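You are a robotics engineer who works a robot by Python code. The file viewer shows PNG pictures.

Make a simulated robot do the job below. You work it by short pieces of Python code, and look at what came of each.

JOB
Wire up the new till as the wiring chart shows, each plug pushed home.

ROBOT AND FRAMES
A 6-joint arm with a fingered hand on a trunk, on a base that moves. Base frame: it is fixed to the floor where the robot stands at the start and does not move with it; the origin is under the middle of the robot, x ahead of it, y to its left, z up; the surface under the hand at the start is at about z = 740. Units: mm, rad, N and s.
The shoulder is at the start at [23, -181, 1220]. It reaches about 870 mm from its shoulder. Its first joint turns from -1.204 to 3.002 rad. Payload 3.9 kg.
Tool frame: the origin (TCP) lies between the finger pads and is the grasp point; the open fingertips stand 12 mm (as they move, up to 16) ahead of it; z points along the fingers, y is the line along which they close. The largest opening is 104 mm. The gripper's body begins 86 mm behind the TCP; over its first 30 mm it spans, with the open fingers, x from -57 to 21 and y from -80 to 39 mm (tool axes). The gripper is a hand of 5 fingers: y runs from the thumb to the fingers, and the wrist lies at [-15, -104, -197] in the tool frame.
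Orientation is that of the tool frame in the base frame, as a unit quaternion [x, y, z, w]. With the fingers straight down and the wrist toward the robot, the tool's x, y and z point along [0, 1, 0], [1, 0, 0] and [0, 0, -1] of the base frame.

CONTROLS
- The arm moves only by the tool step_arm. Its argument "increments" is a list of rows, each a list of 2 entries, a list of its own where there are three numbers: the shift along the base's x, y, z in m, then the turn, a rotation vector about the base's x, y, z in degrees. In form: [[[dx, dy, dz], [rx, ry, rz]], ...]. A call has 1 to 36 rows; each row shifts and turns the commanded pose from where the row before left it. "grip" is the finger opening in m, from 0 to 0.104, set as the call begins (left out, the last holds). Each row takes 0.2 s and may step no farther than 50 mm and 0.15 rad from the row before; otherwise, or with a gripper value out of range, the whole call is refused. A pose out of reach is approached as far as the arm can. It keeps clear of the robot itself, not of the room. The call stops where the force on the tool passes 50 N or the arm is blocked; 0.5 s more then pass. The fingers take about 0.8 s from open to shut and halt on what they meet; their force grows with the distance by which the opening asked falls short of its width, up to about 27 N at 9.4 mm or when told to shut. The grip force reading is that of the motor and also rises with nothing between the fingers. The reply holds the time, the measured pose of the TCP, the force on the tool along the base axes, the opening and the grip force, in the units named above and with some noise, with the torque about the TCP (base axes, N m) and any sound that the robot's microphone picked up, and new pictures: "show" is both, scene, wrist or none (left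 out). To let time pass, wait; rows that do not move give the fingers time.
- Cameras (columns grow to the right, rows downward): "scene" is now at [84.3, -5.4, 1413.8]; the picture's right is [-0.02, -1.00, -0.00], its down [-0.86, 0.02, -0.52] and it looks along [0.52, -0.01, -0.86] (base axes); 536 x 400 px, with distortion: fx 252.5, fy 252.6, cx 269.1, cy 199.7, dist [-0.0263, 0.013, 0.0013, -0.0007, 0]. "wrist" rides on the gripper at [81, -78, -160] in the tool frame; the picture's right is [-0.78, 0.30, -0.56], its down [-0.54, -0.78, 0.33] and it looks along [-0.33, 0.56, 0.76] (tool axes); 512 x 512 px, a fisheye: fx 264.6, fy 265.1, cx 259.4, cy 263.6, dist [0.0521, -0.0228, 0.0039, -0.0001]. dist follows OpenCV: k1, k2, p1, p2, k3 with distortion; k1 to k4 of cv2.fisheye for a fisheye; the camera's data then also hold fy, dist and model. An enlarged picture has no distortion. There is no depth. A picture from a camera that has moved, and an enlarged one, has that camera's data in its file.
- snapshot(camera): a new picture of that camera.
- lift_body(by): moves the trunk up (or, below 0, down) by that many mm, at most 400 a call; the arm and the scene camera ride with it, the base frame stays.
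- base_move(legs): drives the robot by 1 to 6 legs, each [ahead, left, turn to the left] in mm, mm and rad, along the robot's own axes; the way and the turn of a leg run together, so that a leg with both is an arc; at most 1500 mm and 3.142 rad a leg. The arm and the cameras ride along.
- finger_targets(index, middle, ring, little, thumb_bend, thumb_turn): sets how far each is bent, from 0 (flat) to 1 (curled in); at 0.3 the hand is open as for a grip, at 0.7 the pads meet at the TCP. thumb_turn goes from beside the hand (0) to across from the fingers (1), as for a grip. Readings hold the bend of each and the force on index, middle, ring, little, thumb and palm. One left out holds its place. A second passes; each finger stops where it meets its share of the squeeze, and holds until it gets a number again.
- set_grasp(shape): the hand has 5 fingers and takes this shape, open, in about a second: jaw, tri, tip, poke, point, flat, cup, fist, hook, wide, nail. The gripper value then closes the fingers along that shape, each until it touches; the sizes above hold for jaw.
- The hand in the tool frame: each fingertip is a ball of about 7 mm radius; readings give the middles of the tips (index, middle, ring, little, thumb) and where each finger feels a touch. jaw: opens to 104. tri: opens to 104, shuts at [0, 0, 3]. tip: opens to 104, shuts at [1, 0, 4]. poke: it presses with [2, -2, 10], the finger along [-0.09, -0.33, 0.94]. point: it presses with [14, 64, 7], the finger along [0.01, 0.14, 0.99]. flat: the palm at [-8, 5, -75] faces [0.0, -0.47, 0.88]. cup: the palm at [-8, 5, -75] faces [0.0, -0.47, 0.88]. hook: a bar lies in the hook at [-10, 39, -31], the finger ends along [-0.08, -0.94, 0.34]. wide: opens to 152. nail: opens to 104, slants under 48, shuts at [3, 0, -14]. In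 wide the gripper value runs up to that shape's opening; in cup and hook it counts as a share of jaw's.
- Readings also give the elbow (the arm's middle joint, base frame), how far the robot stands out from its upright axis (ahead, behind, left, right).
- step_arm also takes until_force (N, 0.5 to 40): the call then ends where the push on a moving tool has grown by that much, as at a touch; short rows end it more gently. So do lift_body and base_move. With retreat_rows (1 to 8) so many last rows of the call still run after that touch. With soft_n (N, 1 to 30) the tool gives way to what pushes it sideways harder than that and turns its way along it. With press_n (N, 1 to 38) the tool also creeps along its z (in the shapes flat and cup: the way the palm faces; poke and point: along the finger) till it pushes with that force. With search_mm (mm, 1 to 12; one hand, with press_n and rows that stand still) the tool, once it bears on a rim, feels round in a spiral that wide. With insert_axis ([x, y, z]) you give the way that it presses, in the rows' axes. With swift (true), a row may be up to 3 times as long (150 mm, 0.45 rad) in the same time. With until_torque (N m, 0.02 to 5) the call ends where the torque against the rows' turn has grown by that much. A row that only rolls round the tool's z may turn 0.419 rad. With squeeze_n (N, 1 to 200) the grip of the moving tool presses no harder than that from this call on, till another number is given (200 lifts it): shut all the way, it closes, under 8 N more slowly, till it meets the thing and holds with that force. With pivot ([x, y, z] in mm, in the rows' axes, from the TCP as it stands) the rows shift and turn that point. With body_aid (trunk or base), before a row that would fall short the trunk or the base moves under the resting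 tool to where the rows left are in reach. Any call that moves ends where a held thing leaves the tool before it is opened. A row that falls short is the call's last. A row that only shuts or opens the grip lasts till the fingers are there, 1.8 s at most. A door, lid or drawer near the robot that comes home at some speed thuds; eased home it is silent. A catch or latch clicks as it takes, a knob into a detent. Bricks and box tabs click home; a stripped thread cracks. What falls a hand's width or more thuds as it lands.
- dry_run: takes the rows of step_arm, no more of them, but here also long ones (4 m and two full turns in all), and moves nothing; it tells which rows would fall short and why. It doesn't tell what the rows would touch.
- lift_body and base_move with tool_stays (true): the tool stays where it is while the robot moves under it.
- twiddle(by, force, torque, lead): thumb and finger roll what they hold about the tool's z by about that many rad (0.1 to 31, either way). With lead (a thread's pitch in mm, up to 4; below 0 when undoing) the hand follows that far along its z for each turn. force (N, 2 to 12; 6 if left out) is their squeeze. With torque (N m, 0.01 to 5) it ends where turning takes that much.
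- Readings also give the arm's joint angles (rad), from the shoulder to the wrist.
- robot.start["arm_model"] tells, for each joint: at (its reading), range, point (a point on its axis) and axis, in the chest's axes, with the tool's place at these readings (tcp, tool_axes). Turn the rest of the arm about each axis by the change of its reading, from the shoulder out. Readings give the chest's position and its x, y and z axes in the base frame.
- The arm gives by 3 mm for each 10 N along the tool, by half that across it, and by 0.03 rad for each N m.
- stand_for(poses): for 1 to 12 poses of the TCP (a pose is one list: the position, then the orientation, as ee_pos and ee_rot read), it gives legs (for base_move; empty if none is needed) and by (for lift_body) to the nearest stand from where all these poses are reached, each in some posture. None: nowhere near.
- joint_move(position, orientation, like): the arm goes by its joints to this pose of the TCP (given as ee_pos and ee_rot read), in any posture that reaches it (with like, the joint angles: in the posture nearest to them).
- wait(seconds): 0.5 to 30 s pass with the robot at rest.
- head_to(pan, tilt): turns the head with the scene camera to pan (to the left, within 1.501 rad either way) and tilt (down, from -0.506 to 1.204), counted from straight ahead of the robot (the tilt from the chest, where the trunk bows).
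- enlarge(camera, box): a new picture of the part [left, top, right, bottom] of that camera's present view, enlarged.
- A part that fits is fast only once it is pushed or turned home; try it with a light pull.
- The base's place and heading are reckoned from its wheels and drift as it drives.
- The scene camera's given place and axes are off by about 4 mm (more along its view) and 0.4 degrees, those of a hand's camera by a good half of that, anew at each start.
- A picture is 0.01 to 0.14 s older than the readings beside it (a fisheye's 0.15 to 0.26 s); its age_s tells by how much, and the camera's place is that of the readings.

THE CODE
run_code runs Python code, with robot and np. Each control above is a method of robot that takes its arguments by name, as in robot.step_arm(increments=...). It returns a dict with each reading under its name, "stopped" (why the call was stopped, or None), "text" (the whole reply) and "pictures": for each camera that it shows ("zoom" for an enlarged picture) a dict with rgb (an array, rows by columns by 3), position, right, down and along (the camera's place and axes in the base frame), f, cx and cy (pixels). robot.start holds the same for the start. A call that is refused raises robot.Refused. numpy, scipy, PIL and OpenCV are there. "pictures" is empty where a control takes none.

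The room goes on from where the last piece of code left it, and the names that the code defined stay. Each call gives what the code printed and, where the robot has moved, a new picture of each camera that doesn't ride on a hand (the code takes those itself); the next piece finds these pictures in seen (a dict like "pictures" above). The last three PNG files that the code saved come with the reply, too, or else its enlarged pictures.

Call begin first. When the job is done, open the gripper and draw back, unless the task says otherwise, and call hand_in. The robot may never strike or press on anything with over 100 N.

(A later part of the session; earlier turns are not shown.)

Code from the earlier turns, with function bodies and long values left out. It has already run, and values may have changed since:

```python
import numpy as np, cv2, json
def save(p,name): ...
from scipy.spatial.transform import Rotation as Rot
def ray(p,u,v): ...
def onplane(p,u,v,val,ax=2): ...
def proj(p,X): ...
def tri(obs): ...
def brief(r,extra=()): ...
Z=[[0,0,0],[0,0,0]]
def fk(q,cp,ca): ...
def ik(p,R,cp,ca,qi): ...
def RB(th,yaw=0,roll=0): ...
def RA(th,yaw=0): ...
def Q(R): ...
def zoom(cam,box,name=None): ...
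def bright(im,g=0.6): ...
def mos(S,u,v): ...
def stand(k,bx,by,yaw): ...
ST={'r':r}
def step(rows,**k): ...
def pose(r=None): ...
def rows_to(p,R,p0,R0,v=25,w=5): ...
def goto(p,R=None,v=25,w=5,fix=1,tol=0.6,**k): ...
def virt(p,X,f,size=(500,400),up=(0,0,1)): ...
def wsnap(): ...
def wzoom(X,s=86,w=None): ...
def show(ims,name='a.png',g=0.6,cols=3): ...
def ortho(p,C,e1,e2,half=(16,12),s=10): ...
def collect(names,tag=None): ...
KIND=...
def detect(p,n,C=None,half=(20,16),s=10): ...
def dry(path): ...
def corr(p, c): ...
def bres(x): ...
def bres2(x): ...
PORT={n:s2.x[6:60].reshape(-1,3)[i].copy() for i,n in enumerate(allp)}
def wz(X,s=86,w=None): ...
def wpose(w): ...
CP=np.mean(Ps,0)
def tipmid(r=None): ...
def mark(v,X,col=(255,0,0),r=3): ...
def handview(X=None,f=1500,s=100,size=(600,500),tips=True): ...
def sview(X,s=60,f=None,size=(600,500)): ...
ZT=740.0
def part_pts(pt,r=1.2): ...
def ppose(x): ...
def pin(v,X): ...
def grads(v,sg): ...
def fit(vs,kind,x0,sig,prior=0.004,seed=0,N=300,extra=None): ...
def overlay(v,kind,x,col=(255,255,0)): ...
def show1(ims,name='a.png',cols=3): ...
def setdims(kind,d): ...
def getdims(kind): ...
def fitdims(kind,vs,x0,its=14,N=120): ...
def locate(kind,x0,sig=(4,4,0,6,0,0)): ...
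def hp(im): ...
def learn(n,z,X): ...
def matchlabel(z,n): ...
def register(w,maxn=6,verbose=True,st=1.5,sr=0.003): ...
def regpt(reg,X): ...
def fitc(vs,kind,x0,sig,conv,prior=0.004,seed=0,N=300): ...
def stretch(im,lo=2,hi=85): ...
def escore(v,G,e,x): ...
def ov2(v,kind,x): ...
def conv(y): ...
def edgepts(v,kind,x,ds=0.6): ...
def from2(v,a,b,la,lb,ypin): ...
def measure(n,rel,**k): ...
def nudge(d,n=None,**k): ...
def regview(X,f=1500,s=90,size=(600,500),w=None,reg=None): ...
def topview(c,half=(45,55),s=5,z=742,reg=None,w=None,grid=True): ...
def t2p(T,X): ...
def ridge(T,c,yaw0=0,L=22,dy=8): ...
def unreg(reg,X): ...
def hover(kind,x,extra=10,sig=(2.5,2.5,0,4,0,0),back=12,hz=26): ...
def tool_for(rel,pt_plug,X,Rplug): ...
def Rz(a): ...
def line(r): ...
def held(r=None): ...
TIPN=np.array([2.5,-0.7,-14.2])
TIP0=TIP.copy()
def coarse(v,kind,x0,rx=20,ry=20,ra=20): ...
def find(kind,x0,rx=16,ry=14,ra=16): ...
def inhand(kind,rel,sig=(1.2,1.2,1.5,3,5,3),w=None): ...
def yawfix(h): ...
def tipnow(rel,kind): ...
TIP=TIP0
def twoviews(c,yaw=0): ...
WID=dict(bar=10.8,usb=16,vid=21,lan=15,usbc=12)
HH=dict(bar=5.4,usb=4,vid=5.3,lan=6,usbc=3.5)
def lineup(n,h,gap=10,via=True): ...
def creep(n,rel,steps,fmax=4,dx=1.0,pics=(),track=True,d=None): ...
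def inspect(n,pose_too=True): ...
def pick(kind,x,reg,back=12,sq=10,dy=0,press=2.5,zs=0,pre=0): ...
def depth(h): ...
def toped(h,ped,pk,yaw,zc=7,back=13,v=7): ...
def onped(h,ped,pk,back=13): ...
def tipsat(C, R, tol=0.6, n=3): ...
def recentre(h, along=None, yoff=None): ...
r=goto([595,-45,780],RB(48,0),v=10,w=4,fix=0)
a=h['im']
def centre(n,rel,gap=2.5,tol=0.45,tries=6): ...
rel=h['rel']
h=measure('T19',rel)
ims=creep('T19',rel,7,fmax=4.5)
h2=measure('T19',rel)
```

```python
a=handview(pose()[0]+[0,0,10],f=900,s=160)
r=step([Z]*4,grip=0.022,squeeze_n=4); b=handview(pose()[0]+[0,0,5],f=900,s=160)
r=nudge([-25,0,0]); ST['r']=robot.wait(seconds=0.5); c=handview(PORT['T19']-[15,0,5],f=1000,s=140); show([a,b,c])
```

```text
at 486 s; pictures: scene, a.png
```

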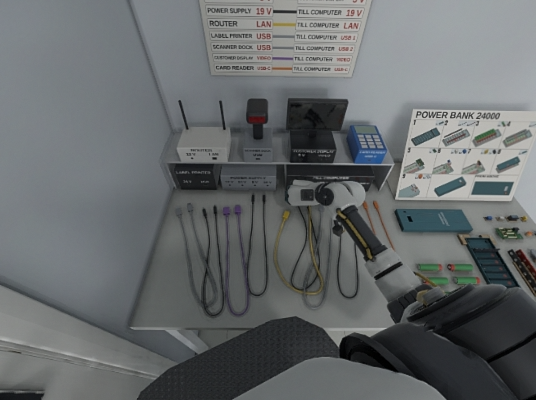

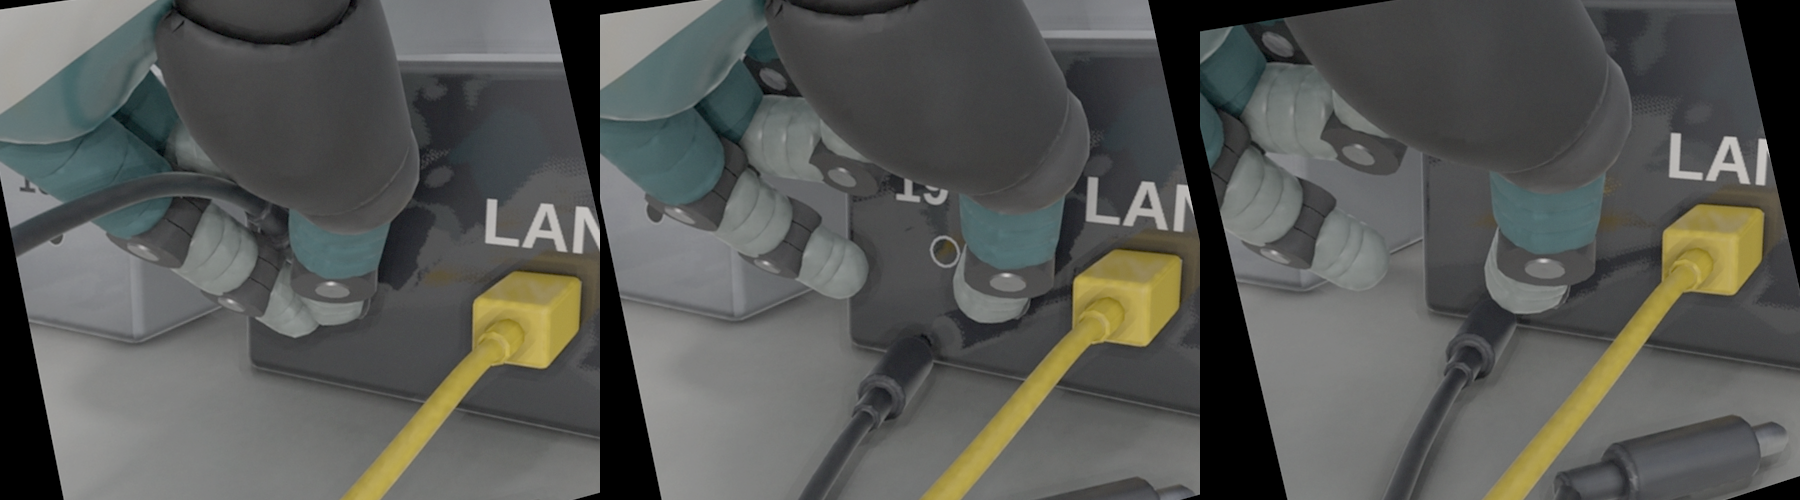

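```python
r=nudge([-15,0,15],grip=0.06)
r=goto([600,54,800],RB(25,0),fix=0); ST['r']=robot.wait(seconds=0.5)
vt=regview([608,52,745],f=2400,s=64); xt,sc=coarse(vt,'bar',[621,52,745.4,1,0,0],5,5,4); print(xt,sc)
TV=[]
for th,yw,dz in [(45,0,12),(48,4,12),(43,-4,12),(45,0,16)]:
    R=RB(th,yw); r=goto(np.array([606,72,748+dz])+[0,0,0],R,fix=0); ST['r']=robot.wait(seconds=0.5)
    TV.append(regview([603,52,745.4],f=2600,s=60))
x,sc=fit([vt]+TV,'bar',xt,[1,1,0.7,2,1.5,0],prior=0.001); print(x,sc); XTRUE=x
show1([ov2(v,'bar',x) for v in [vt]+TV[:2]]); show1([stretch(TV[0]['rgb'])],'b.png')
```

```text
[621.77  52.85 745.4    0.32   0.     0.  ] 0.6272302284820466
[621.24  52.68 745.42  -1.08  -1.09   0.  ] 0.550089812596669
at 495 s; pictures: scene, a.png, b.png
```

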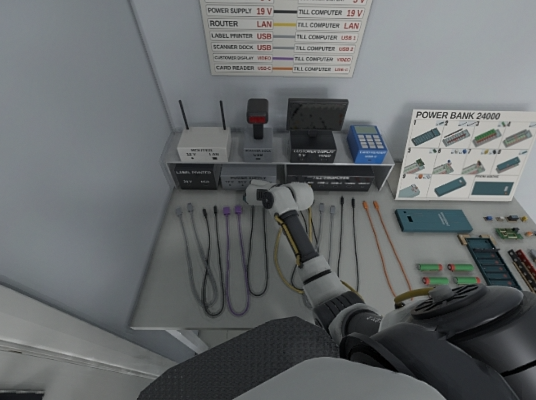

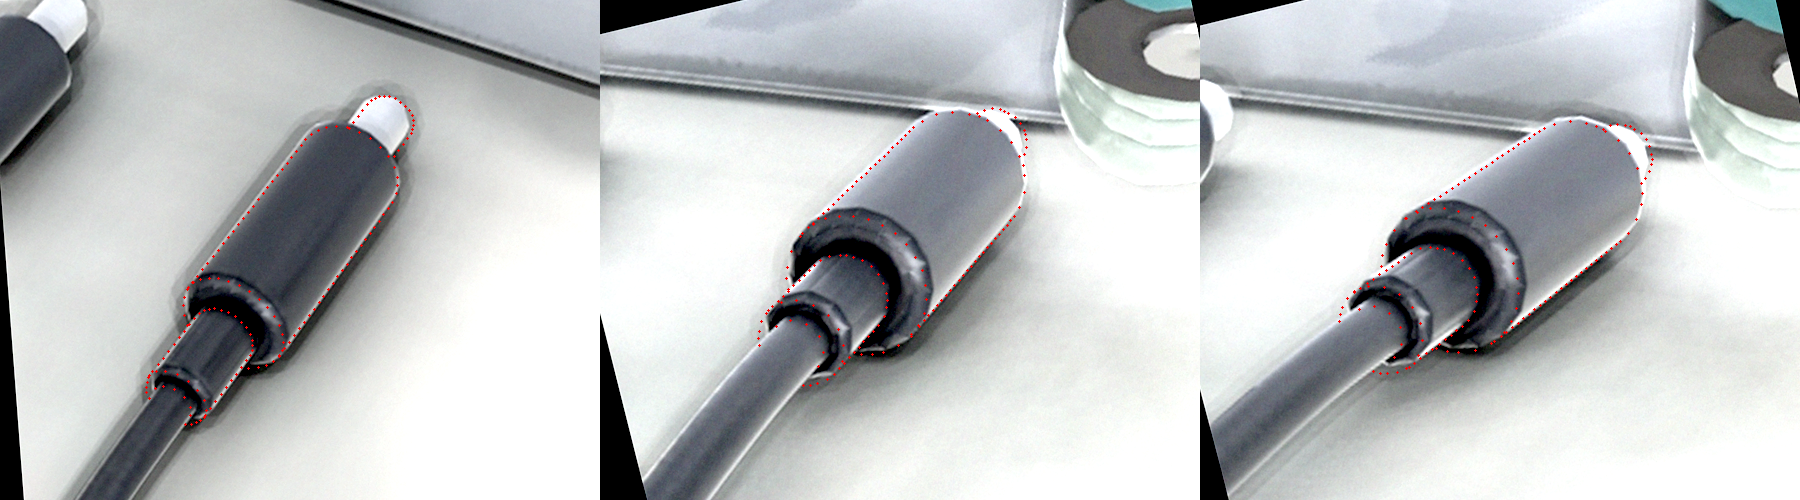

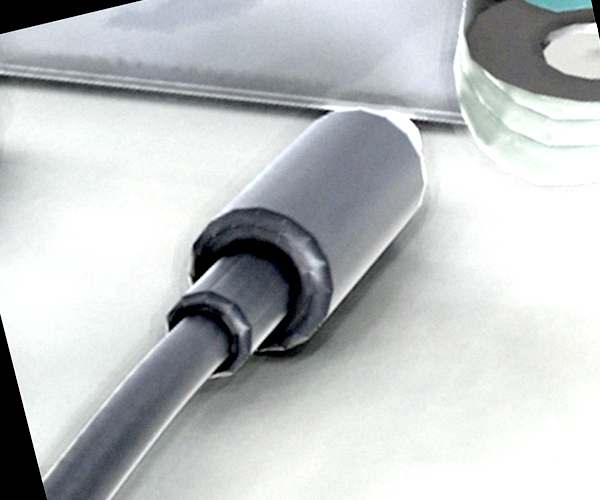

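```python
def lines_pts(v,x,x0,x1,r,ds=0.6):
    t,R=ppose(x); cam=R.T@(v['position']-t); ph=np.arctan2(cam[2],cam[1]); a=np.arccos(r/np.hypot(cam[1],cam[2]))
    return np.array([[s,r*np.cos(q),r*np.sin(q),1,0,0,1] for q in(ph-a,ph+a) for s in np.arange(x0,x1,ds)])
def arc_pts(v,x,xc,r,mid=0,half=1.5,ds=0.4):
    t,R=ppose(x); cam=R.T@(v['position']-t); ph=np.arctan2(cam[2],cam[1])+mid
    return np.array([[xc,r*np.cos(q),r*np.sin(q),0,-np.sin(q),np.cos(q),1] for q in np.linspace(ph-half,ph+half,int(2*half*r/ds))])
VS=[vt]+TV; GS=[grads(v,1.3) for v in VS]
x=np.array([621.5,52.8,745.4,0.3,0,0])
def heat(fn,xs,rs): return np.array([[np.mean([escore(v,G,fn(v,a,b),x) for v,G in zip(VS,GS)]) for a in xs] for b in rs])
out=[]
for name,xs,rs,half,mid in [('front',np.arange(-4,2,.1),np.arange(3.5,6,.05),1.3,0),('rear',np.arange(-28,-22,.1),np.arange(2.5,6,.05),1.5,0),('sr',np.arange(-38,-32,.1),np.arange(1.5,4,.05),1.5,0),('tip',np.arange(4,11,.1),np.arange(0.8,3.3,.05),1.2,0)]:
    H=heat(lambda v,a,b:arc_pts(v,x,a,b,mid,half),xs,rs)
    mx=(H==cv2.dilate(H,np.ones((7,7)))); pk=sorted([(round(float(H[j,i]),2),round(float(xs[i]),1),round(float(rs[j]),2)) for j,i in zip(*np.nonzero(mx))],reverse=True)[:4]; print(name,pk)
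def crop(v,X,f,size=(450,450)): return virt(v,X,f,size)
t,Rp=ppose(x)
show1([stretch(crop(v,t+Rp@[-29,0,0],5500)['rgb']) for v in VS[:3]]+[stretch(crop(v,t+Rp@[2,0,0],5500)['rgb'],2,99) for v in VS[:3]])
```

```text
front [(0.68, -0.2, 4.95), (0.35, 1.9, 4.95), (0.33, 1.1, 5.3), (0.15, 1.4, 3.5)]
rear [(0.63, -24.8, 5.45), (0.63, -25.3, 5.6), (0.61, -25.9, 3.5), (0.6, -24.5, 2.75)]
sr [(0.56, -36.2, 2.45), (0.55, -35.6, 3.2), (0.51, -37.3, 2.6), (0.5, -36.8, 2.3)]
tip [(0.59, 8.0, 2.4), (0.45, 4.0, 3.2), (0.42, 10.2, 1.35), (0.39, 6.8, 1.85)]
at 495 s; pictures: a.png
```

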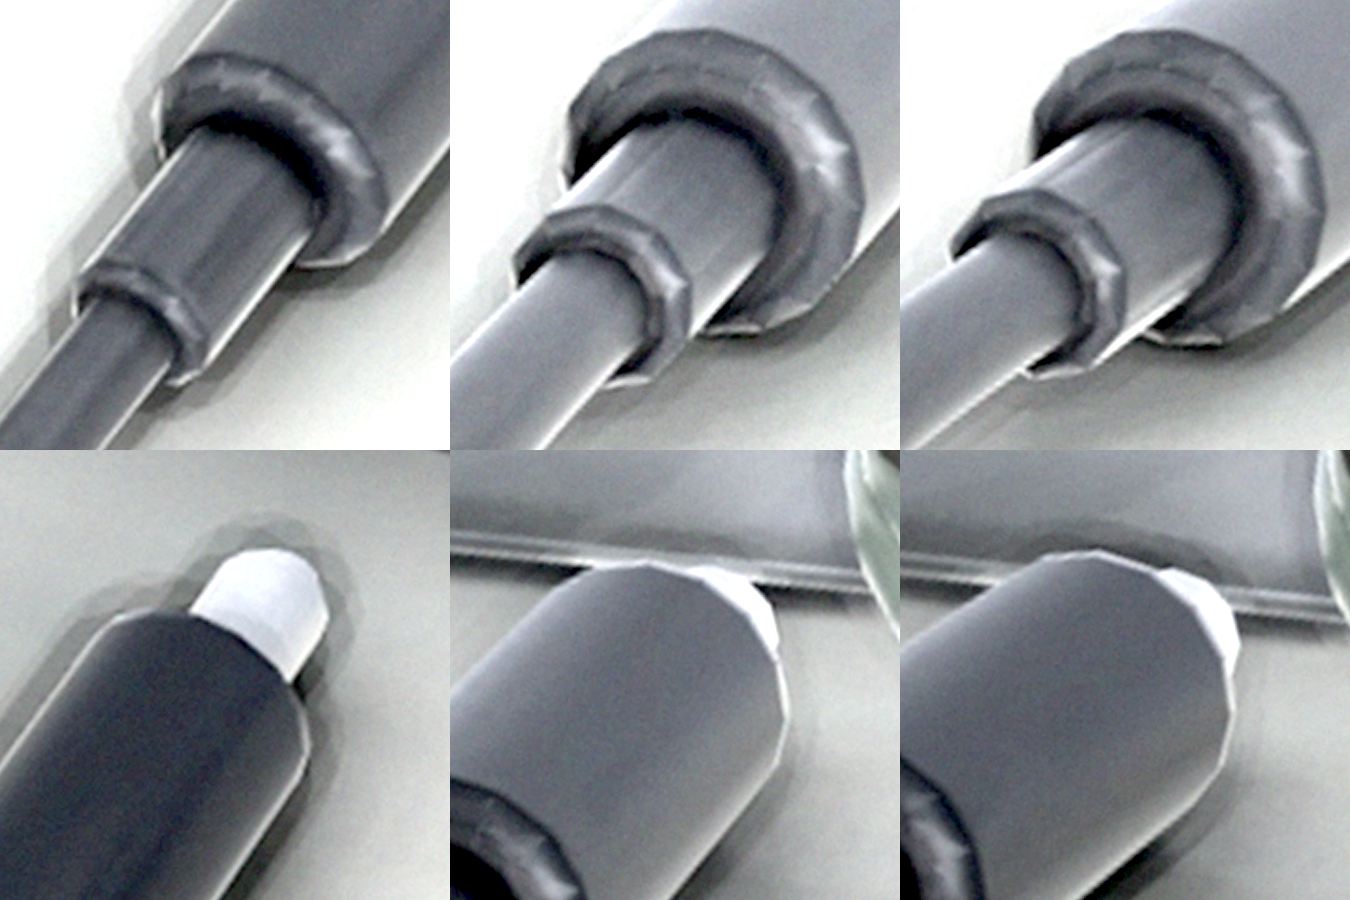

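```python
XTRUE=np.array([621.5,52.8,745.4,0.3,0,0]); tt,Rt=ppose(XTRUE); tipT=tt+Rt@[9,0,0]
def mk(v):
    v=dict(v); u=pin(v,tt+Rt@[-14,-12,0.5]); rad=7.8*v['f']/190
    m=np.ones((500,600),np.float32); cv2.circle(m,(int(u[0]),int(u[1])),int(rad),0,-1); cv2.rectangle(m,(int(u[0]-rad),0),(600,int(u[1])),0,-1); v['mask']=m; return v
_edge1=edgepts
def edge_arcs(v,kind,x,ds=0.6):
    if kind!='bar' or (ppose(x)[1].T@(v['position']-ppose(x)[0]))[0]>-60: return _edge1(v,kind,x,ds)
    a=arc_pts(v,x,-24.8,5.42,0,2.1,ds*0.7); b=arc_pts(v,x,-35.5,3.17,0,2.1,ds*0.7); b[:,6]=1.5
    c=lines_pts(v,x,-24,-2,5.35,ds); c[:,6]=0.6; d=lines_pts(v,x,-35,-28,3.12,ds); d[:,6]=0.5
    return np.vstack([a,b,c,d])
for nm,fn in [('old',_edge1),('arcs',edge_arcs)]:
    edgepts=fn
    for v in TV:
        y,sc=fitc([mk(v)],'bar',np.r_[tt+Rt@[-13,0,0],0,0,0]+[0,0.6,-0.5,2,-2,0],(0.15,1.2,1.5,3,5,0),conv,prior=0.002)
        t,Rp=ppose(conv(y)); print(nm,'tip err',t+Rp@[9,0,0]-tipT,y[3:5],round(sc,2))
edgepts=_edge1
```

```text
old tip err [-0.04 -1.13  0.66] [-2.31 -1.82] 0.56
old tip err [-0.04  0.88 -1.03] [1.17 1.36] 0.59
old tip err [-0.03 -1.06  1.11] [-2.11 -2.45] 0.55
old tip err [-0.07 -1.27  1.16] [-2.44 -2.55] 0.55
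arcs tip err [-0.06 -0.09 -0.28] [-0.07  0.43] 0.67
arcs tip err [-0.01 -0.25 -0.15] [0.03 0.27] 0.68
arcs tip err [ 0.01  0.01 -0.33] [0.1  0.51] 0.66
arcs tip err [ 0.01 -0.04 -0.29] [0.03 0.48] 0.65
at 495 s; pictures: none, as the robot has not moved
```

```python
edgepts=edge_arcs
def refit(h,n,along):
    v=h['v']; y0=np.r_[h['t']+h['R']@[-13,0,0],h['x'][3:]]
    y,sc=fitc([v],'bar',y0,(0.3,1.2,1.5,3,5,0),conv,prior=0.002); t,Rp=ppose(conv(y))
    print('new',PORT[n]-regpt(h['reg'],t+Rp@[9.5,0,0]),y[3:5],sc,'old',h['err'],h['x'][3:5]); return ov2(v,'bar',conv(y))
show1([refit(h,'T19',-14)])
```

```text
new [ 3.65 -0.72  1.09] [4.1  2.38] 0.5463915499743316 old [ 3.5   1.36 -0.06] [1.48 1.1 ]
at 495 s; pictures: a.png
```

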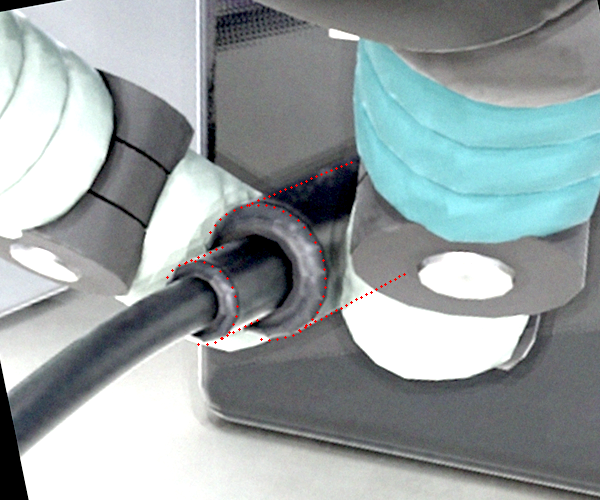

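```python
def inhand(kind,rel,sig=(0.15,1.2,1.5,3,5,3),w=None):
    w=w or wsnap(); p0,R0=wpose(w)
    t=p0+R0@rel[0]; Rp=R0@rel[1]; X=t+Rp@[-22 if kind=='bar' else -19,0,0]
    F=2800 if kind=='bar' else 2100
    v=virt(wz(X,60 if kind=='bar' else 72,w),X,F,(600,500),up=R0@[-0.707,0,-0.707])
    f=np.array(ST['r']['fingertips'])
    th=p0+R0@(f[4]+[0.4,0,0.4]); u=pin(v,th); rad=7.8*F/np.linalg.norm(th-v['position'])
    m=np.ones(v['rgb'].shape[:2],np.float32); cv2.circle(m,(int(u[0]),int(u[1])),int(rad),0,-1)
    if ST['r']['shape']=='nail': cv2.rectangle(m,(int(u[0]),int(u[1]-rad)),(600,int(u[1]+rad)),0,-1)
    else: cv2.rectangle(m,(int(u[0]-rad),0),(600,int(u[1])),0,-1)
    v['mask']=m
    sig=np.array(sig,float)
    if kind=='bar': sig[5]=0
    c0=t+Rp@[-13,0,0]
    def cv_(y):
        Rr=Rp@Rot.from_euler('ZYX',y[3:],degrees=True).as_matrix(); return np.r_[c0+Rp@y[:3]+Rr@[13,0,0],Rot.from_matrix(Rr).as_euler('ZYX',degrees=True)]
    res=[fitc([v],kind,np.zeros(6),sig,cv_,prior=0.002,seed=s,N=300) for s in range(2)]
    y,sc=max(res,key=lambda a:a[1]); x=cv_(y); t,Rp2=ppose(x)
    sp=np.linalg.norm(np.diff([cv_(a[0])[:3]+ppose(cv_(a[0]))[1]@[9,0,0] for a in res],axis=0))
    return dict(x=x,t=t,R=Rp2,sc=sc,sp=sp,im=ov2(v,kind,x),rel=(R0.T@(t-p0),R0.T@Rp2),w=w,p0=p0,R0=R0,v=v,kind=kind,y=y)
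def full(fn,*a,**k):
    global edgepts
    edgepts=edge_full
    try: return fn(*a,**k)
    finally: edgepts=edge_arcs
def edge_full(v,kind,x,ds=0.6):
    e=edge_arcs(v,kind,x,ds)
    if kind=='bar' and (ppose(x)[1].T@(v['position']-ppose(x)[0]))[0]<=-60:
        e=np.vstack([e,arc_pts(v,x,-0.2,4.95,0,1.3,ds*0.7),arc_pts(v,x,8,2.4,0,1.0,ds)])
    return e
def setshape(s,grip):
    global TIP
    if ST['r']['shape']!=s: ST['r']=robot.set_grasp(shape=s)
    TIP=TIP0 if s=='tip' else TIPN; step([Z]*3,grip=grip/1000)
def drag(kind,x,reg,to,yaw,sq=3,lift=1.5,back=12):
    rel=pick(kind,x,reg,back=back,sq=sq,pre=0.7); r=step([[[0,0,(lift+1)/1000],[0,0,0]],Z]); p0,R0=pose()
    R=Rz(yaw-x[3])@R0; P=np.r_[to[:2],0]-R@rel[0]; P[2]=p0[2]
    r=goto(P,R,v=6,w=3,fix=0); ok=held(); print(' dragged, held',ok)
    r=step([Z]*3,grip=(WID[kind]+9)/1000); r=nudge([0,0,25]); return np.array([to[0],to[1],ZT+HH[kind],yaw,0,0])
R=RB(45,0); print(dry([([600,130,790],R),([634,173,772],R)])[:120])
r=goto([604,90,775],R,fix=0); setshape('tip',19)
x,v=full(find,'bar',[622,90,745.4,0,0,0],5,5,4); a=full(ov2,v,'bar',x)
x=drag('bar',x,v['reg'],(622,118),6)
r=nudge([-15,0,15]); setshape('nail',21)
t,Rp=ppose(x); R=RB(45,6); r=goto(t+Rp@[-16,0,26]-R@TIP,R,fix=0)
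x,v=full(find,'bar',x,6,8,8); show1([a,full(ov2,v,'bar',x)])
```

```text
every row is in reach
fingertips at the last pose, as now bent (base frame): [[637.0, 209.0, 770.0], [607.0, 168.0, 813.
 find [619.79  90.52 745.4   -0.59  -0.     0.  ] 0.62 [-0.85  0.9  -0.1 ]
 down [604.7, 89.5, 751.1] [0.0, 0.1, 0.1, 0.0, 0.2, 0.0] [604.7, 89.3, 750.8] [-0.08, 0.4, 1.35]
 shut [605.6, 90.1, 750.6] 2.9 3.1 [5.7, 0.0, 0.1, 0.0, 3.4, 0.0] [-0.24, 0.67, 2.52] [1.2, 10.1, 4.7] [0.4, -11.2, 2.7] d 21.3 None
 dragged, held True
 find [622.74 118.69 745.4    6.54   0.    -0.  ] 0.66 [ 0.54  0.46 -0.43]
at 516 s; pictures: scene, a.png
```

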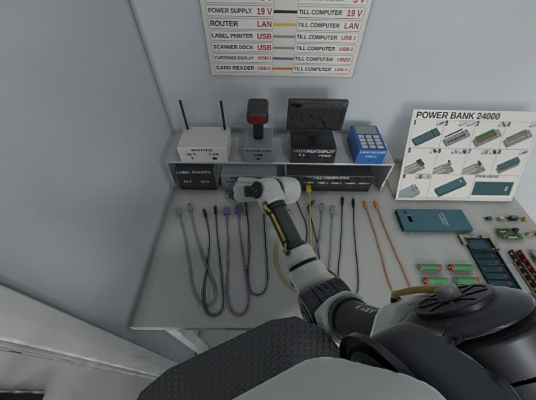

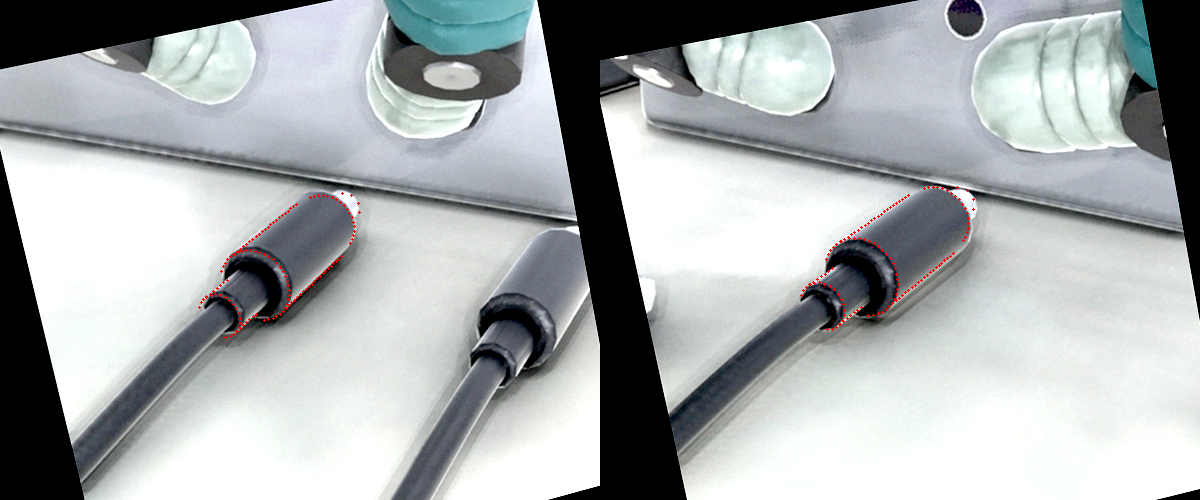

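```python
def relnow(x):
    ST['r']=robot.wait(seconds=0.5); w=wsnap(); reg=register(w,verbose=False,maxn=5); p0,R0=wpose(w); t,Rp=ppose(x)
    return (R0.T@(unreg(reg,t)-p0),R0.T@Rp)
def along_pin(rel,dy=True):
    # put the plug's axis laterally between the tips, keeping its place along the axis
    t,Rr=rel; f=np.array(ST['r']['fingertips']); m=(f[0]+f[4])/2; d=Rr.T@(m-t); return (t+Rr[:,1]*d[1],Rr)
pick('bar',x,v['reg'],back=15,sq=5,press=3,pre=0.5)
rel=along_pin(relnow(x))
h0=inhand('bar',rel); depth(h0)
r=step([[[0,0,0.003],[0,0,0]]]*3+[Z]*2); r=step([Z]*5,grip=0,squeeze_n=12); r=step([Z]*5,grip=0,squeeze_n=200); line(r)
h=inhand('bar',h0['rel']); depth(h); a=h['im']
r=nudge([0,0,12])
h=lineup('P12',h,gap=8); depth(h); show1([h0['im'],a,h['im']])
```

```text
down [619.4, 117.6, 740.2] [0.2, 0.0, 0.0, 0.0, 0.7, 0.0] [619.0, 118.1, 740.2] [-0.46, -0.77, 2.42]
 shut [619.7, 119.9, 740.8] 7.3 5.3 [5.4, 0.1, 0.1, 0.0, 2.7, 0.1] [0.16, 0.4, 2.89] [3.5, 8.7, -14.1] [3.2, -13.2, -15.8] d 21.9 None
 tips at -15.1 along, off axis [-0.01 -0.2   5.26] ypr [ 5.82 -0.3  -0.  ] sc 0.6 d 21.6
[619.6, 118.6, 746.9] [-0.07, -0.09, 0.02] [-0.02, -0.01, 0.02] 4.3 12.0 [10.5, 0.1, 0.0, 0.1, 10.7, 0.0] [7.9, 8.4, -13.3] [2.0, -11.5, -14.9] [[5.3, 4.2, -8.9], None, None, None, [5.3, -7.1, -11.1]] None
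 tips at -16.2 along, off axis [0.15 1.59 5.24] ypr [11.08  4.94 -0.11] sc 0.6 d 19.9
[629.3, 172.5, 769.3] None [0.0, 0.01, 0.0] 3.3 12.2 [10.1, 0.0, 0.0, 0.0, 10.1, 0.0] [6.1, 7.4, -12.0] [4.6, -12.4, -14.1] [[3.7, 3.2, -8.4], None, None, None, [4.3, -6.7, -9.0]] None
 meas P12: port-tip=[ 6.63  0.45 -5.79] ypr=[ 3.04 -8.29 -0.78] sc=0.48 sp=0.2 reg=[0.72 0.85 0.44] pinch=[ 6.68 -3.03 -8.31]
 tips at -15.1 along, off axis [-0.68  0.94  4.35] ypr [ 3.04 -8.29 -0.78] sc 0.48 d 19.8
at 532 s; pictures: scene, a.png
```

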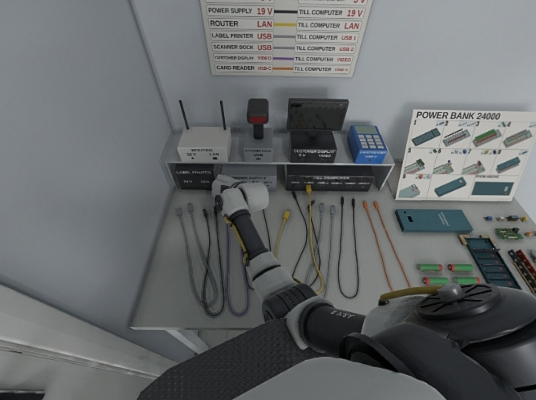

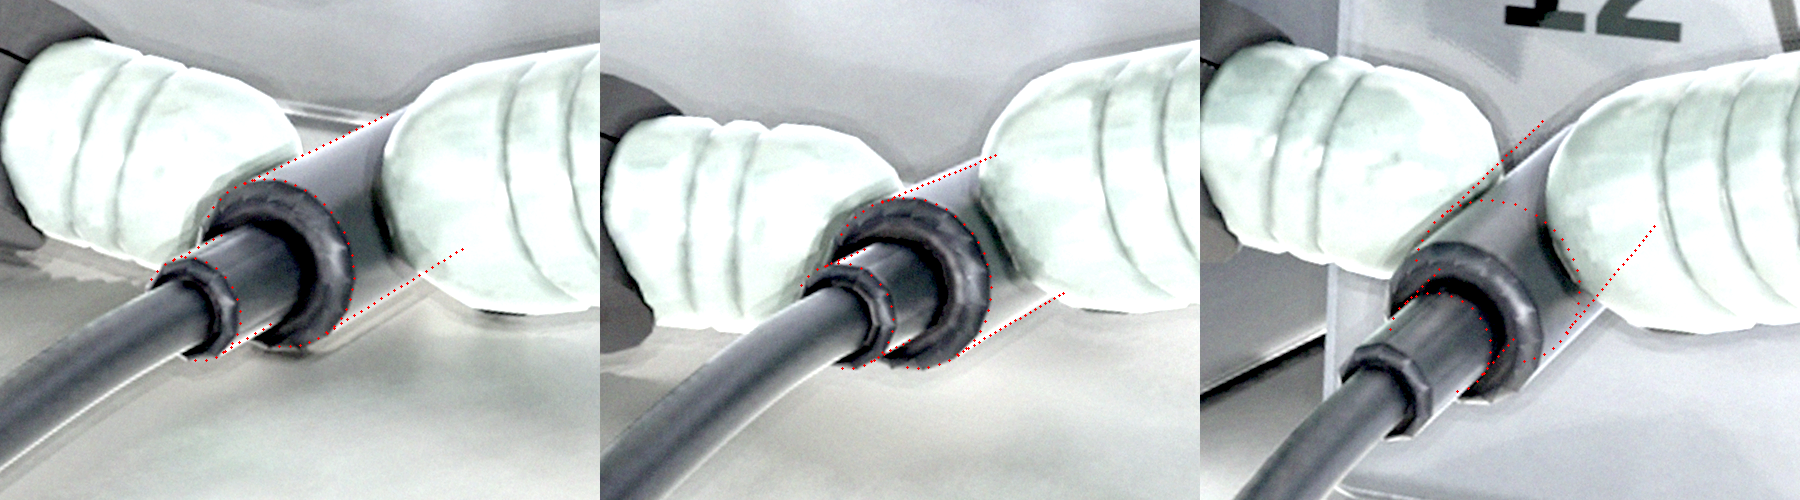

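```python
r=step([Z]*3,grip=0,squeeze_n=12); r=nudge([-10,-3,0]); line(r)
ST['r']=robot.wait(seconds=0.5)
t,Rr=h['rel']; c=t+Rr@[-13,0,0]; R2=Rr@Rot.from_euler('ZYX',[-6,-6,0],degrees=True).as_matrix()
h=inhand('bar',(c+R2@[13,0,0],R2),sig=(0.5,1.5,2,5,6,0)); depth(h); a=h['im']
PU2=np.array([571.7,142.2,745.3,8,0,0])
R=Rz(10-h['x'][3])@h['R0']; c=h['rel'][0]+h['rel'][1]@[-13,0,0]
r=goto(np.array([560,140.5,768])-R@c,R,v=7,w=3,fix=0); line(r)
h,PU2,d,o=onped(h,PU2,'vid'); show1([a,o,h['im']])
```

```text
[619.2, 171.7, 769.5] None [-0.02, 0.05, 0.02] 0.0 11.9 [0.0, 0.0, 0.0, 0.1, 0.0, 0.1] [4.0, 2.5, -14.2] [3.0, -6.9, -14.4] None None
 tips at -14.0 along, off axis [-0.27  4.35  1.31] ypr [ 3.94  1.23 -1.73] sc 0.38 d 9.4
[571.6, 148.0, 762.9] None [-0.01, -0.01, 0.01] 0.0 12.0 [0.1, 0.0, 0.0, 0.0, 0.1, 0.0] [4.0, 2.5, -14.2] [3.0, -6.9, -14.4] None None
 tips at -13.0 along, off axis [-1.81  5.42  4.23] ypr [11.25 -9.7  -1.97] sc 0.43 d 9.4
 ped [572.61 142.25 745.3    8.43  -0.     0.  ] 0.57 to go [ -2.37   1.46 -11.84]
at 538 s; pictures: scene, a.png
```

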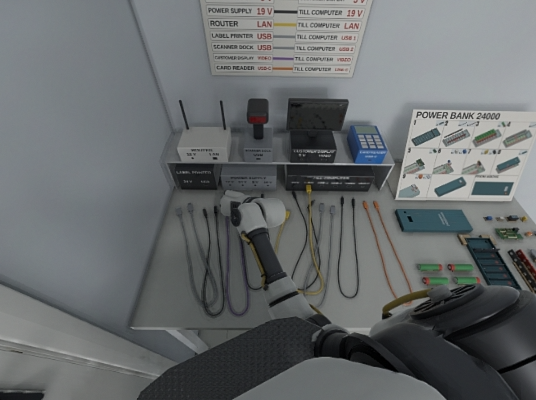

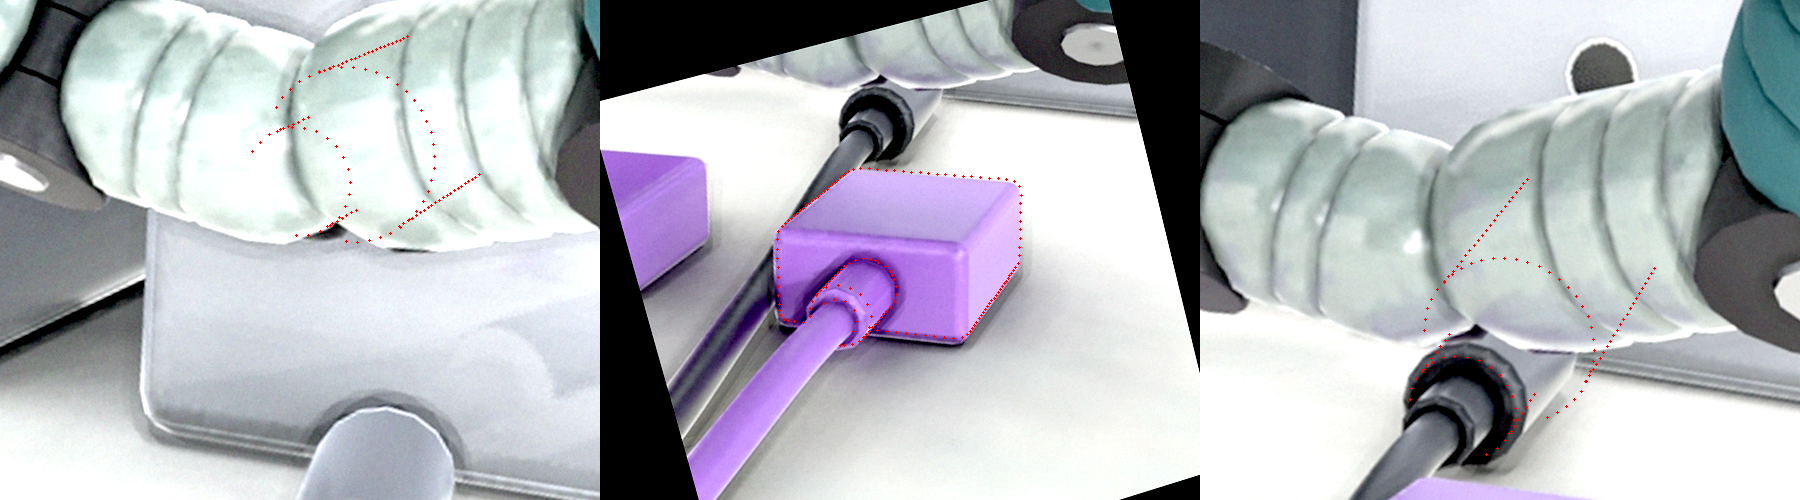

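```python
r=nudge([0,0,25]); setshape('tip',19)
r=goto([605,166,775],RB(45,8),fix=0)
x,v=full(find,'bar',[628,168,745.4,8,0,0],12,10,12); a=full(ov2,v,'bar',x); show1([a])
```

```text
find [633.98 173.7  745.4   14.04   0.    -0.  ] 0.67 [ 1.07  1.89 -0.11]
at 544 s; pictures: scene, a.png
```

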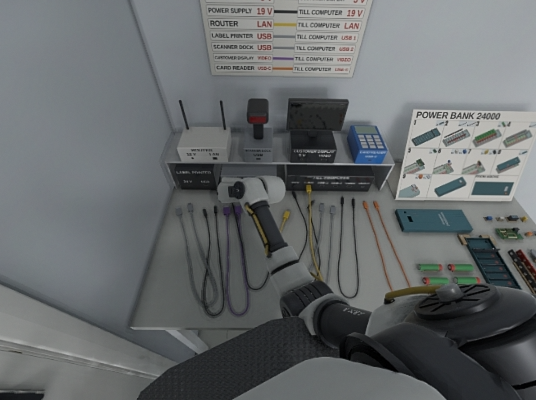

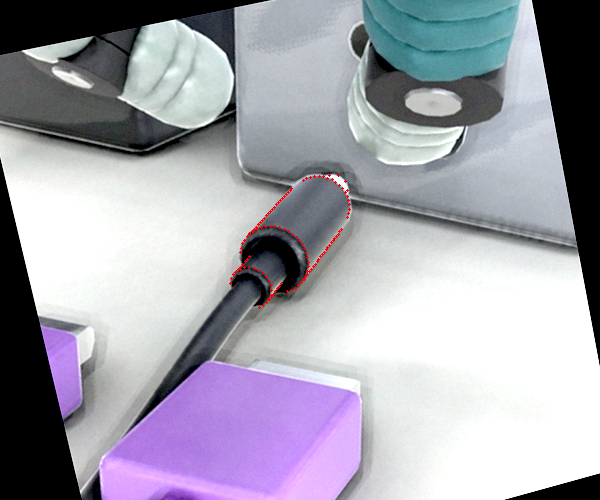

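```python
def lightpick(kind,x,reg,back=12):
    pick(kind,x,reg,back=back,sq=3,pre=1.0)
    rel=along_pin(relnow(x))
    r=step([[[-0.0005,0,0.003],[0,0,0]]]*2+[Z]*2)
    h=inhand(kind,rel); depth(h); print(' held',held(),r['finger forces']); return h
h=lightpick('bar',x,v['reg'],back=12); a=h['im']
toped(h,PU2,'vid',12,zc=5)
h,PU2,d,o=onped(h,PU2,'vid'); show1([a,o,h['im']])
```

```text
down [621.8, 168.6, 751.0] [0.1, 0.0, 0.0, 0.0, 0.4, 0.0] [621.9, 168.5, 750.9] [-0.05, 0.05, 1.96]
 shut [620.5, 168.2, 751.8] 6.6 3.0 [5.7, 0.0, 0.0, 0.0, 2.7, 0.0] [-0.56, 0.91, 3.17] [1.2, 11.4, 3.8] [-0.1, -11.5, 3.0] d 22.9 None
 tips at -11.4 along, off axis [-0.17  0.29  5.37] ypr [13.48 -1.05 -0.12] sc 0.67 d 22.5
 held True [2.9, 0.1, 0.1, 0.0, 3.0, 0.1]
 held True [558.7, 141.5, 768.4]
 tips at -11.1 along, off axis [-0.62  0.81  4.45] ypr [ 7.74 -6.42  0.03] sc 0.6 d 21.0
 ped [571.46 141.71 745.3    7.62   0.     0.  ] 0.61 to go [-2.32 -0.08 -6.91]
at 557 s; pictures: scene, a.png
```

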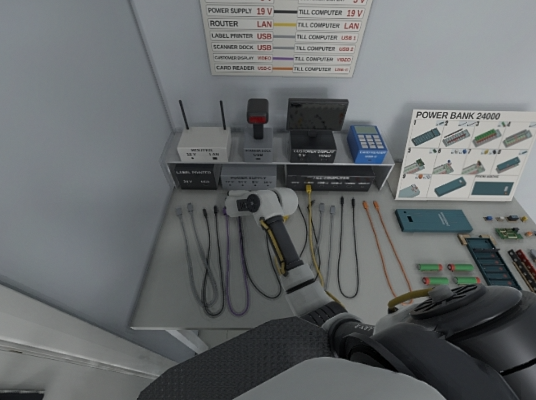

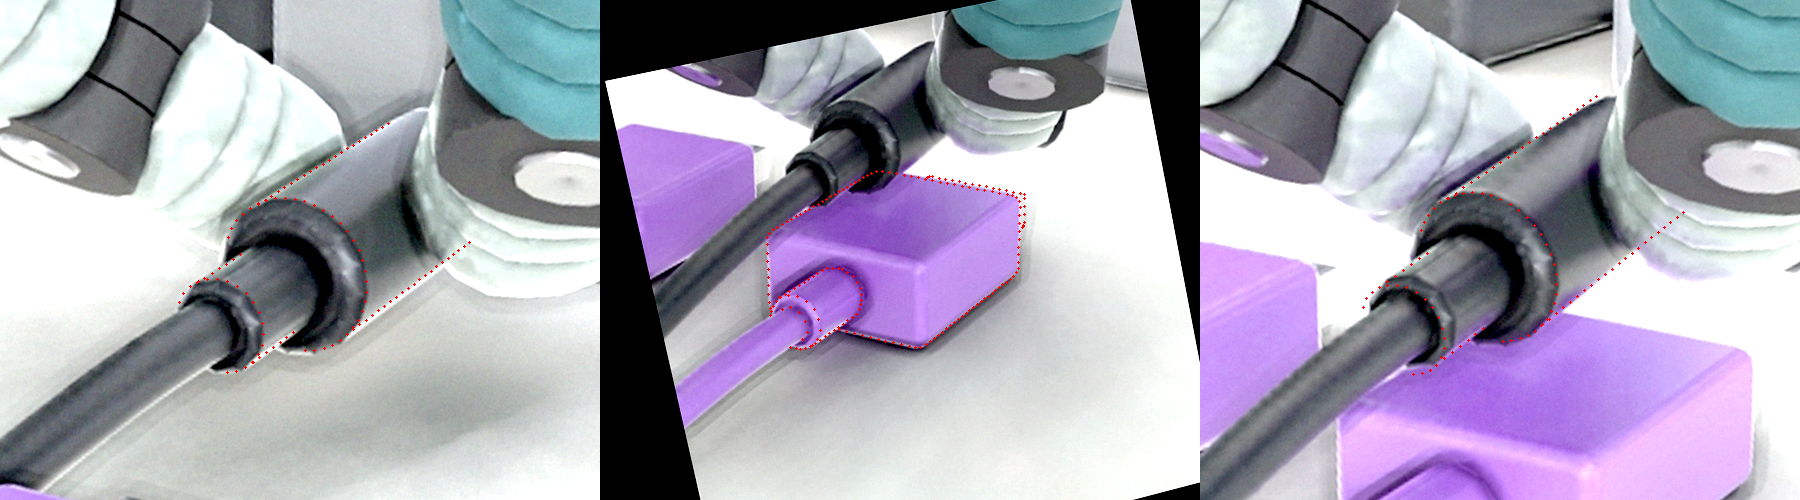

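```python
r=nudge(d+[0,0,-1.0]); r=step([Z]*3); line(r); a=handview(f=2200,s=70)
r=step([[[0,0,-0.001],[0,0,0]]]*4+[Z]*3,grip=0.0105); line(r); b=handview(f=2200,s=70)
t,Rr=h['rel']; up=pose()[1].T@[0,0,1]
h2=inhand('bar',(t+up*4.5,h['R0'].T@Rz(h['x'][3])),sig=(1,1.5,1.5,5,3,0)); depth(h2)
show1([bright(a['rgb']),bright(b['rgb']),h2['im']])
```

```text
[557.3, 141.7, 762.1] [0.66, -0.2, 2.21] [0.04, 0.01, 0.01] 6.0 3.1 [2.9, 0.0, 0.0, 0.0, 3.2, 0.1] [1.3, 11.9, 3.7] [-0.2, -10.6, 3.3] [[1.0, 6.0, 5.5], None, None, None, [0.3, -5.5, 3.7]] None
[555.4, 140.5, 757.4] [-0.73, 0.75, 4.63] [-0.01, 0.01, -0.03] 11.4 0.1 [1.7, 0.0, 0.0, 0.0, 3.3, 0.0] [-0.3, 13.9, 4.0] [-2.1, -13.0, 2.0] [[3.1, 8.3, 6.1], None, None, None, [2.6, -11.2, 6.5]] None
 tips at -11.6 along, off axis [-0.25  2.02  1.02] ypr [ 5.18 -3.55 -0.05] sc 0.58 d 26.9
at 561 s; pictures: scene, a.png
```

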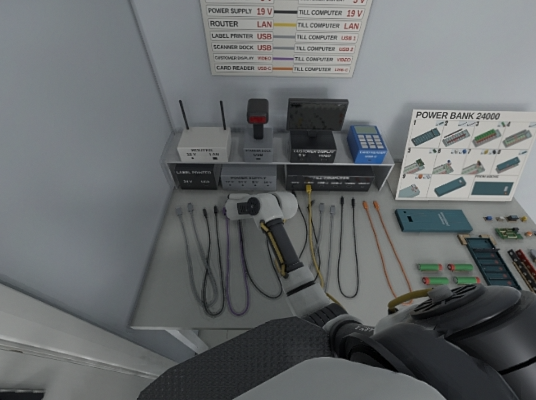

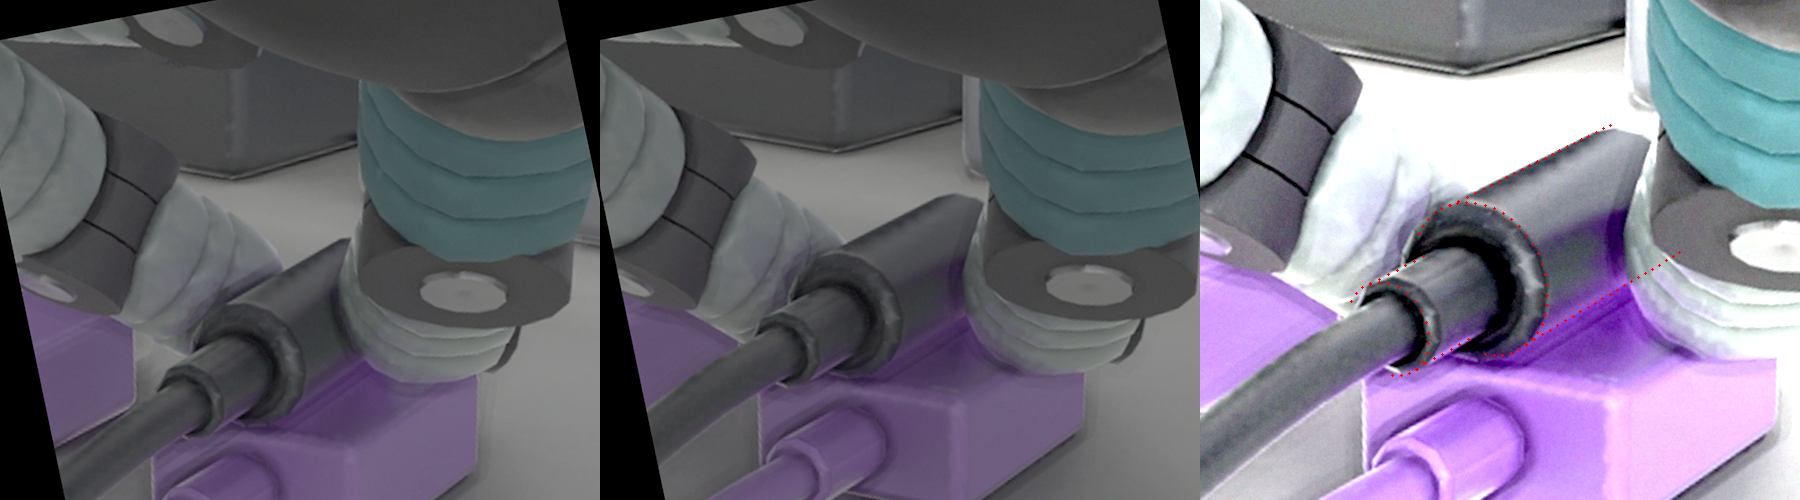

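```python
r=step([Z]*4,grip=0,squeeze_n=8); line(r)
r=step([[[0,0,0.003],[0,0,0]]]*3+[Z]*2); line(r)
h=inhand('bar',along_pin(h2['rel']),sig=(0.3,1.5,1.5,4,4,0)); depth(h); a=h['im']
for sq in (15,24):
    r=step([Z]*5,grip=0,squeeze_n=sq); line(r)
h=inhand('bar',h['rel']); depth(h); show1([a,h['im'],stretch(h['v']['rgb'])])
```

```text
[556.5, 141.5, 757.4] [-0.3, 0.05, 4.83] [0.0, -0.03, 0.02] 7.3 7.8 [8.1, 0.1, 0.1, 0.0, 8.7, 0.0] [1.1, 12.1, 3.6] [-0.5, -8.9, 3.3] [[1.7, 7.9, 5.2], None, None, None, [-1.6, -7.5, 8.3]] None
[556.1, 142.0, 766.0] [0.34, 0.29, 0.26] [0.02, 0.02, -0.04] 4.8 3.9 [3.5, 0.0, 0.1, 0.0, 3.6, 0.0] [0.7, 12.4, 3.9] [-1.1, -8.9, 3.4] [[0.7, 8.1, 2.8], None, None, None, [-0.8, -1.7, 3.1]] None
 tips at -12.2 along, off axis [ 0.09 -0.62  0.8 ] ypr [11.73 -2.86 -0.38] sc 0.72 d 21.3
[556.2, 141.9, 766.1] [0.0, 0.06, 0.02] [0.03, 0.0, 0.0] 4.8 6.5 [6.2, 0.1, 0.0, 0.1, 6.5, 0.1] [2.7, 11.8, 4.0] [-1.7, -8.3, 3.2] [[-0.3, 7.7, 3.4], None, None, None, [-2.3, -2.4, 2.9]] None
[556.2, 142.0, 766.0] [0.25, 0.05, -0.03] [0.01, 0.03, 0.0] 4.5 10.9 [9.7, 0.0, 0.0, 0.0, 9.9, 0.0] [1.3, 11.0, 4.1] [-1.7, -8.3, 3.2] [[-0.3, 7.6, 3.0], None, None, None, [-2.1, -2.7, 3.2]] None
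 tips at -12.3 along, off axis [ 0.29 -1.13  0.04] ypr [14.34 -3.09 -0.51] sc 0.71 d 19.3
at 566 s; pictures: scene, a.png
```

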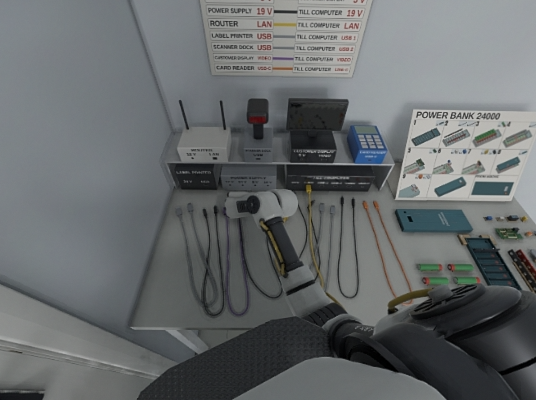

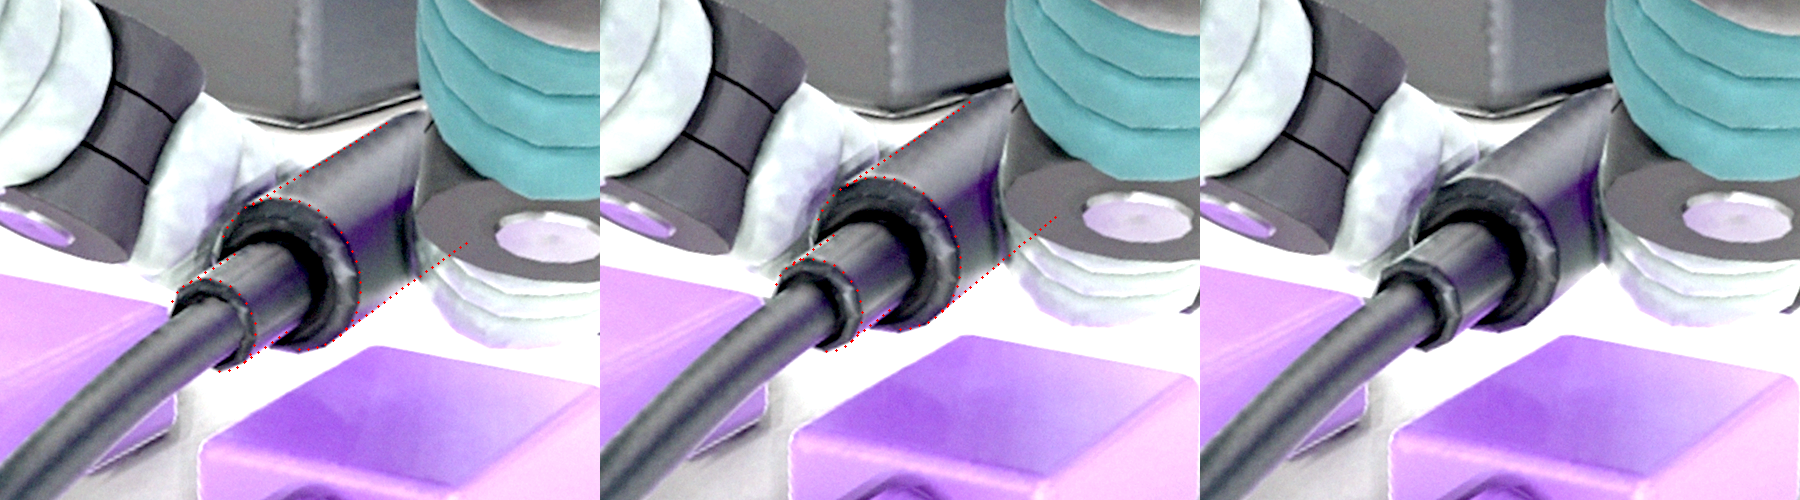

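```python
r=nudge([5,2,10]); h=lineup('P12',h,gap=7); depth(h); a=h['im']
if max(abs(h['x'][3]+0.3),abs(h['x'][4]))>2: h=lineup('P12',h,gap=6)
centre('P12',h['rel'],gap=2.0); h=measure('P12',h['rel']); depth(h); line(ST['r']); show1([a,h['im'],stretch(h['v']['rgb'])])
```

```text
[616.4, 169.9, 772.4] None [0.02, 0.0, 0.01] 4.4 10.9 [9.7, 0.0, 0.0, 0.0, 10.0, 0.0] [1.3, 11.0, 4.1] [-1.7, -8.3, 3.2] [[0.3, 7.7, 2.7], None, None, None, [-1.8, -3.2, 2.9]] None
 meas P12: port-tip=[ 6.14  1.02 -2.66] ypr=[ 0.35 -0.56 -0.83] sc=0.64 sp=0.0 reg=[ 0.44  1.59 -0.11] pinch=[0.29 2.47 3.13]
 tips at -12.3 along, off axis [ 0.01 -1.15 -0.05] ypr [ 0.35 -0.56 -0.83] sc 0.64 d 19.3
 centred [ 1.86 -0.4  -0.13] 3
 meas P12: port-tip=[ 1.81 -1.04 -0.01] ypr=[ 2.42 -0.7  -0.77] sc=0.65 sp=0.0 reg=[0.86 0.97 0.37] pinch=[0.36 2.35 3.26]
 tips at -12.6 along, off axis [ 0.03 -0.63 -0.08] ypr [ 2.42 -0.7  -0.77] sc 0.65 d 19.7
[620.6, 171.4, 770.9] [-0.13, -0.19, 0.28] [0.01, -0.02, -0.02] 3.6 10.5 [9.5, 0.0, 0.0, 0.1, 9.9, 0.0] [1.8, 11.6, 4.3] [-1.6, -8.1, 2.9] [[0.1, 7.5, 2.8], None, None, None, [-0.4, -3.4, 3.0]] None
at 579 s; pictures: scene, a.png
```

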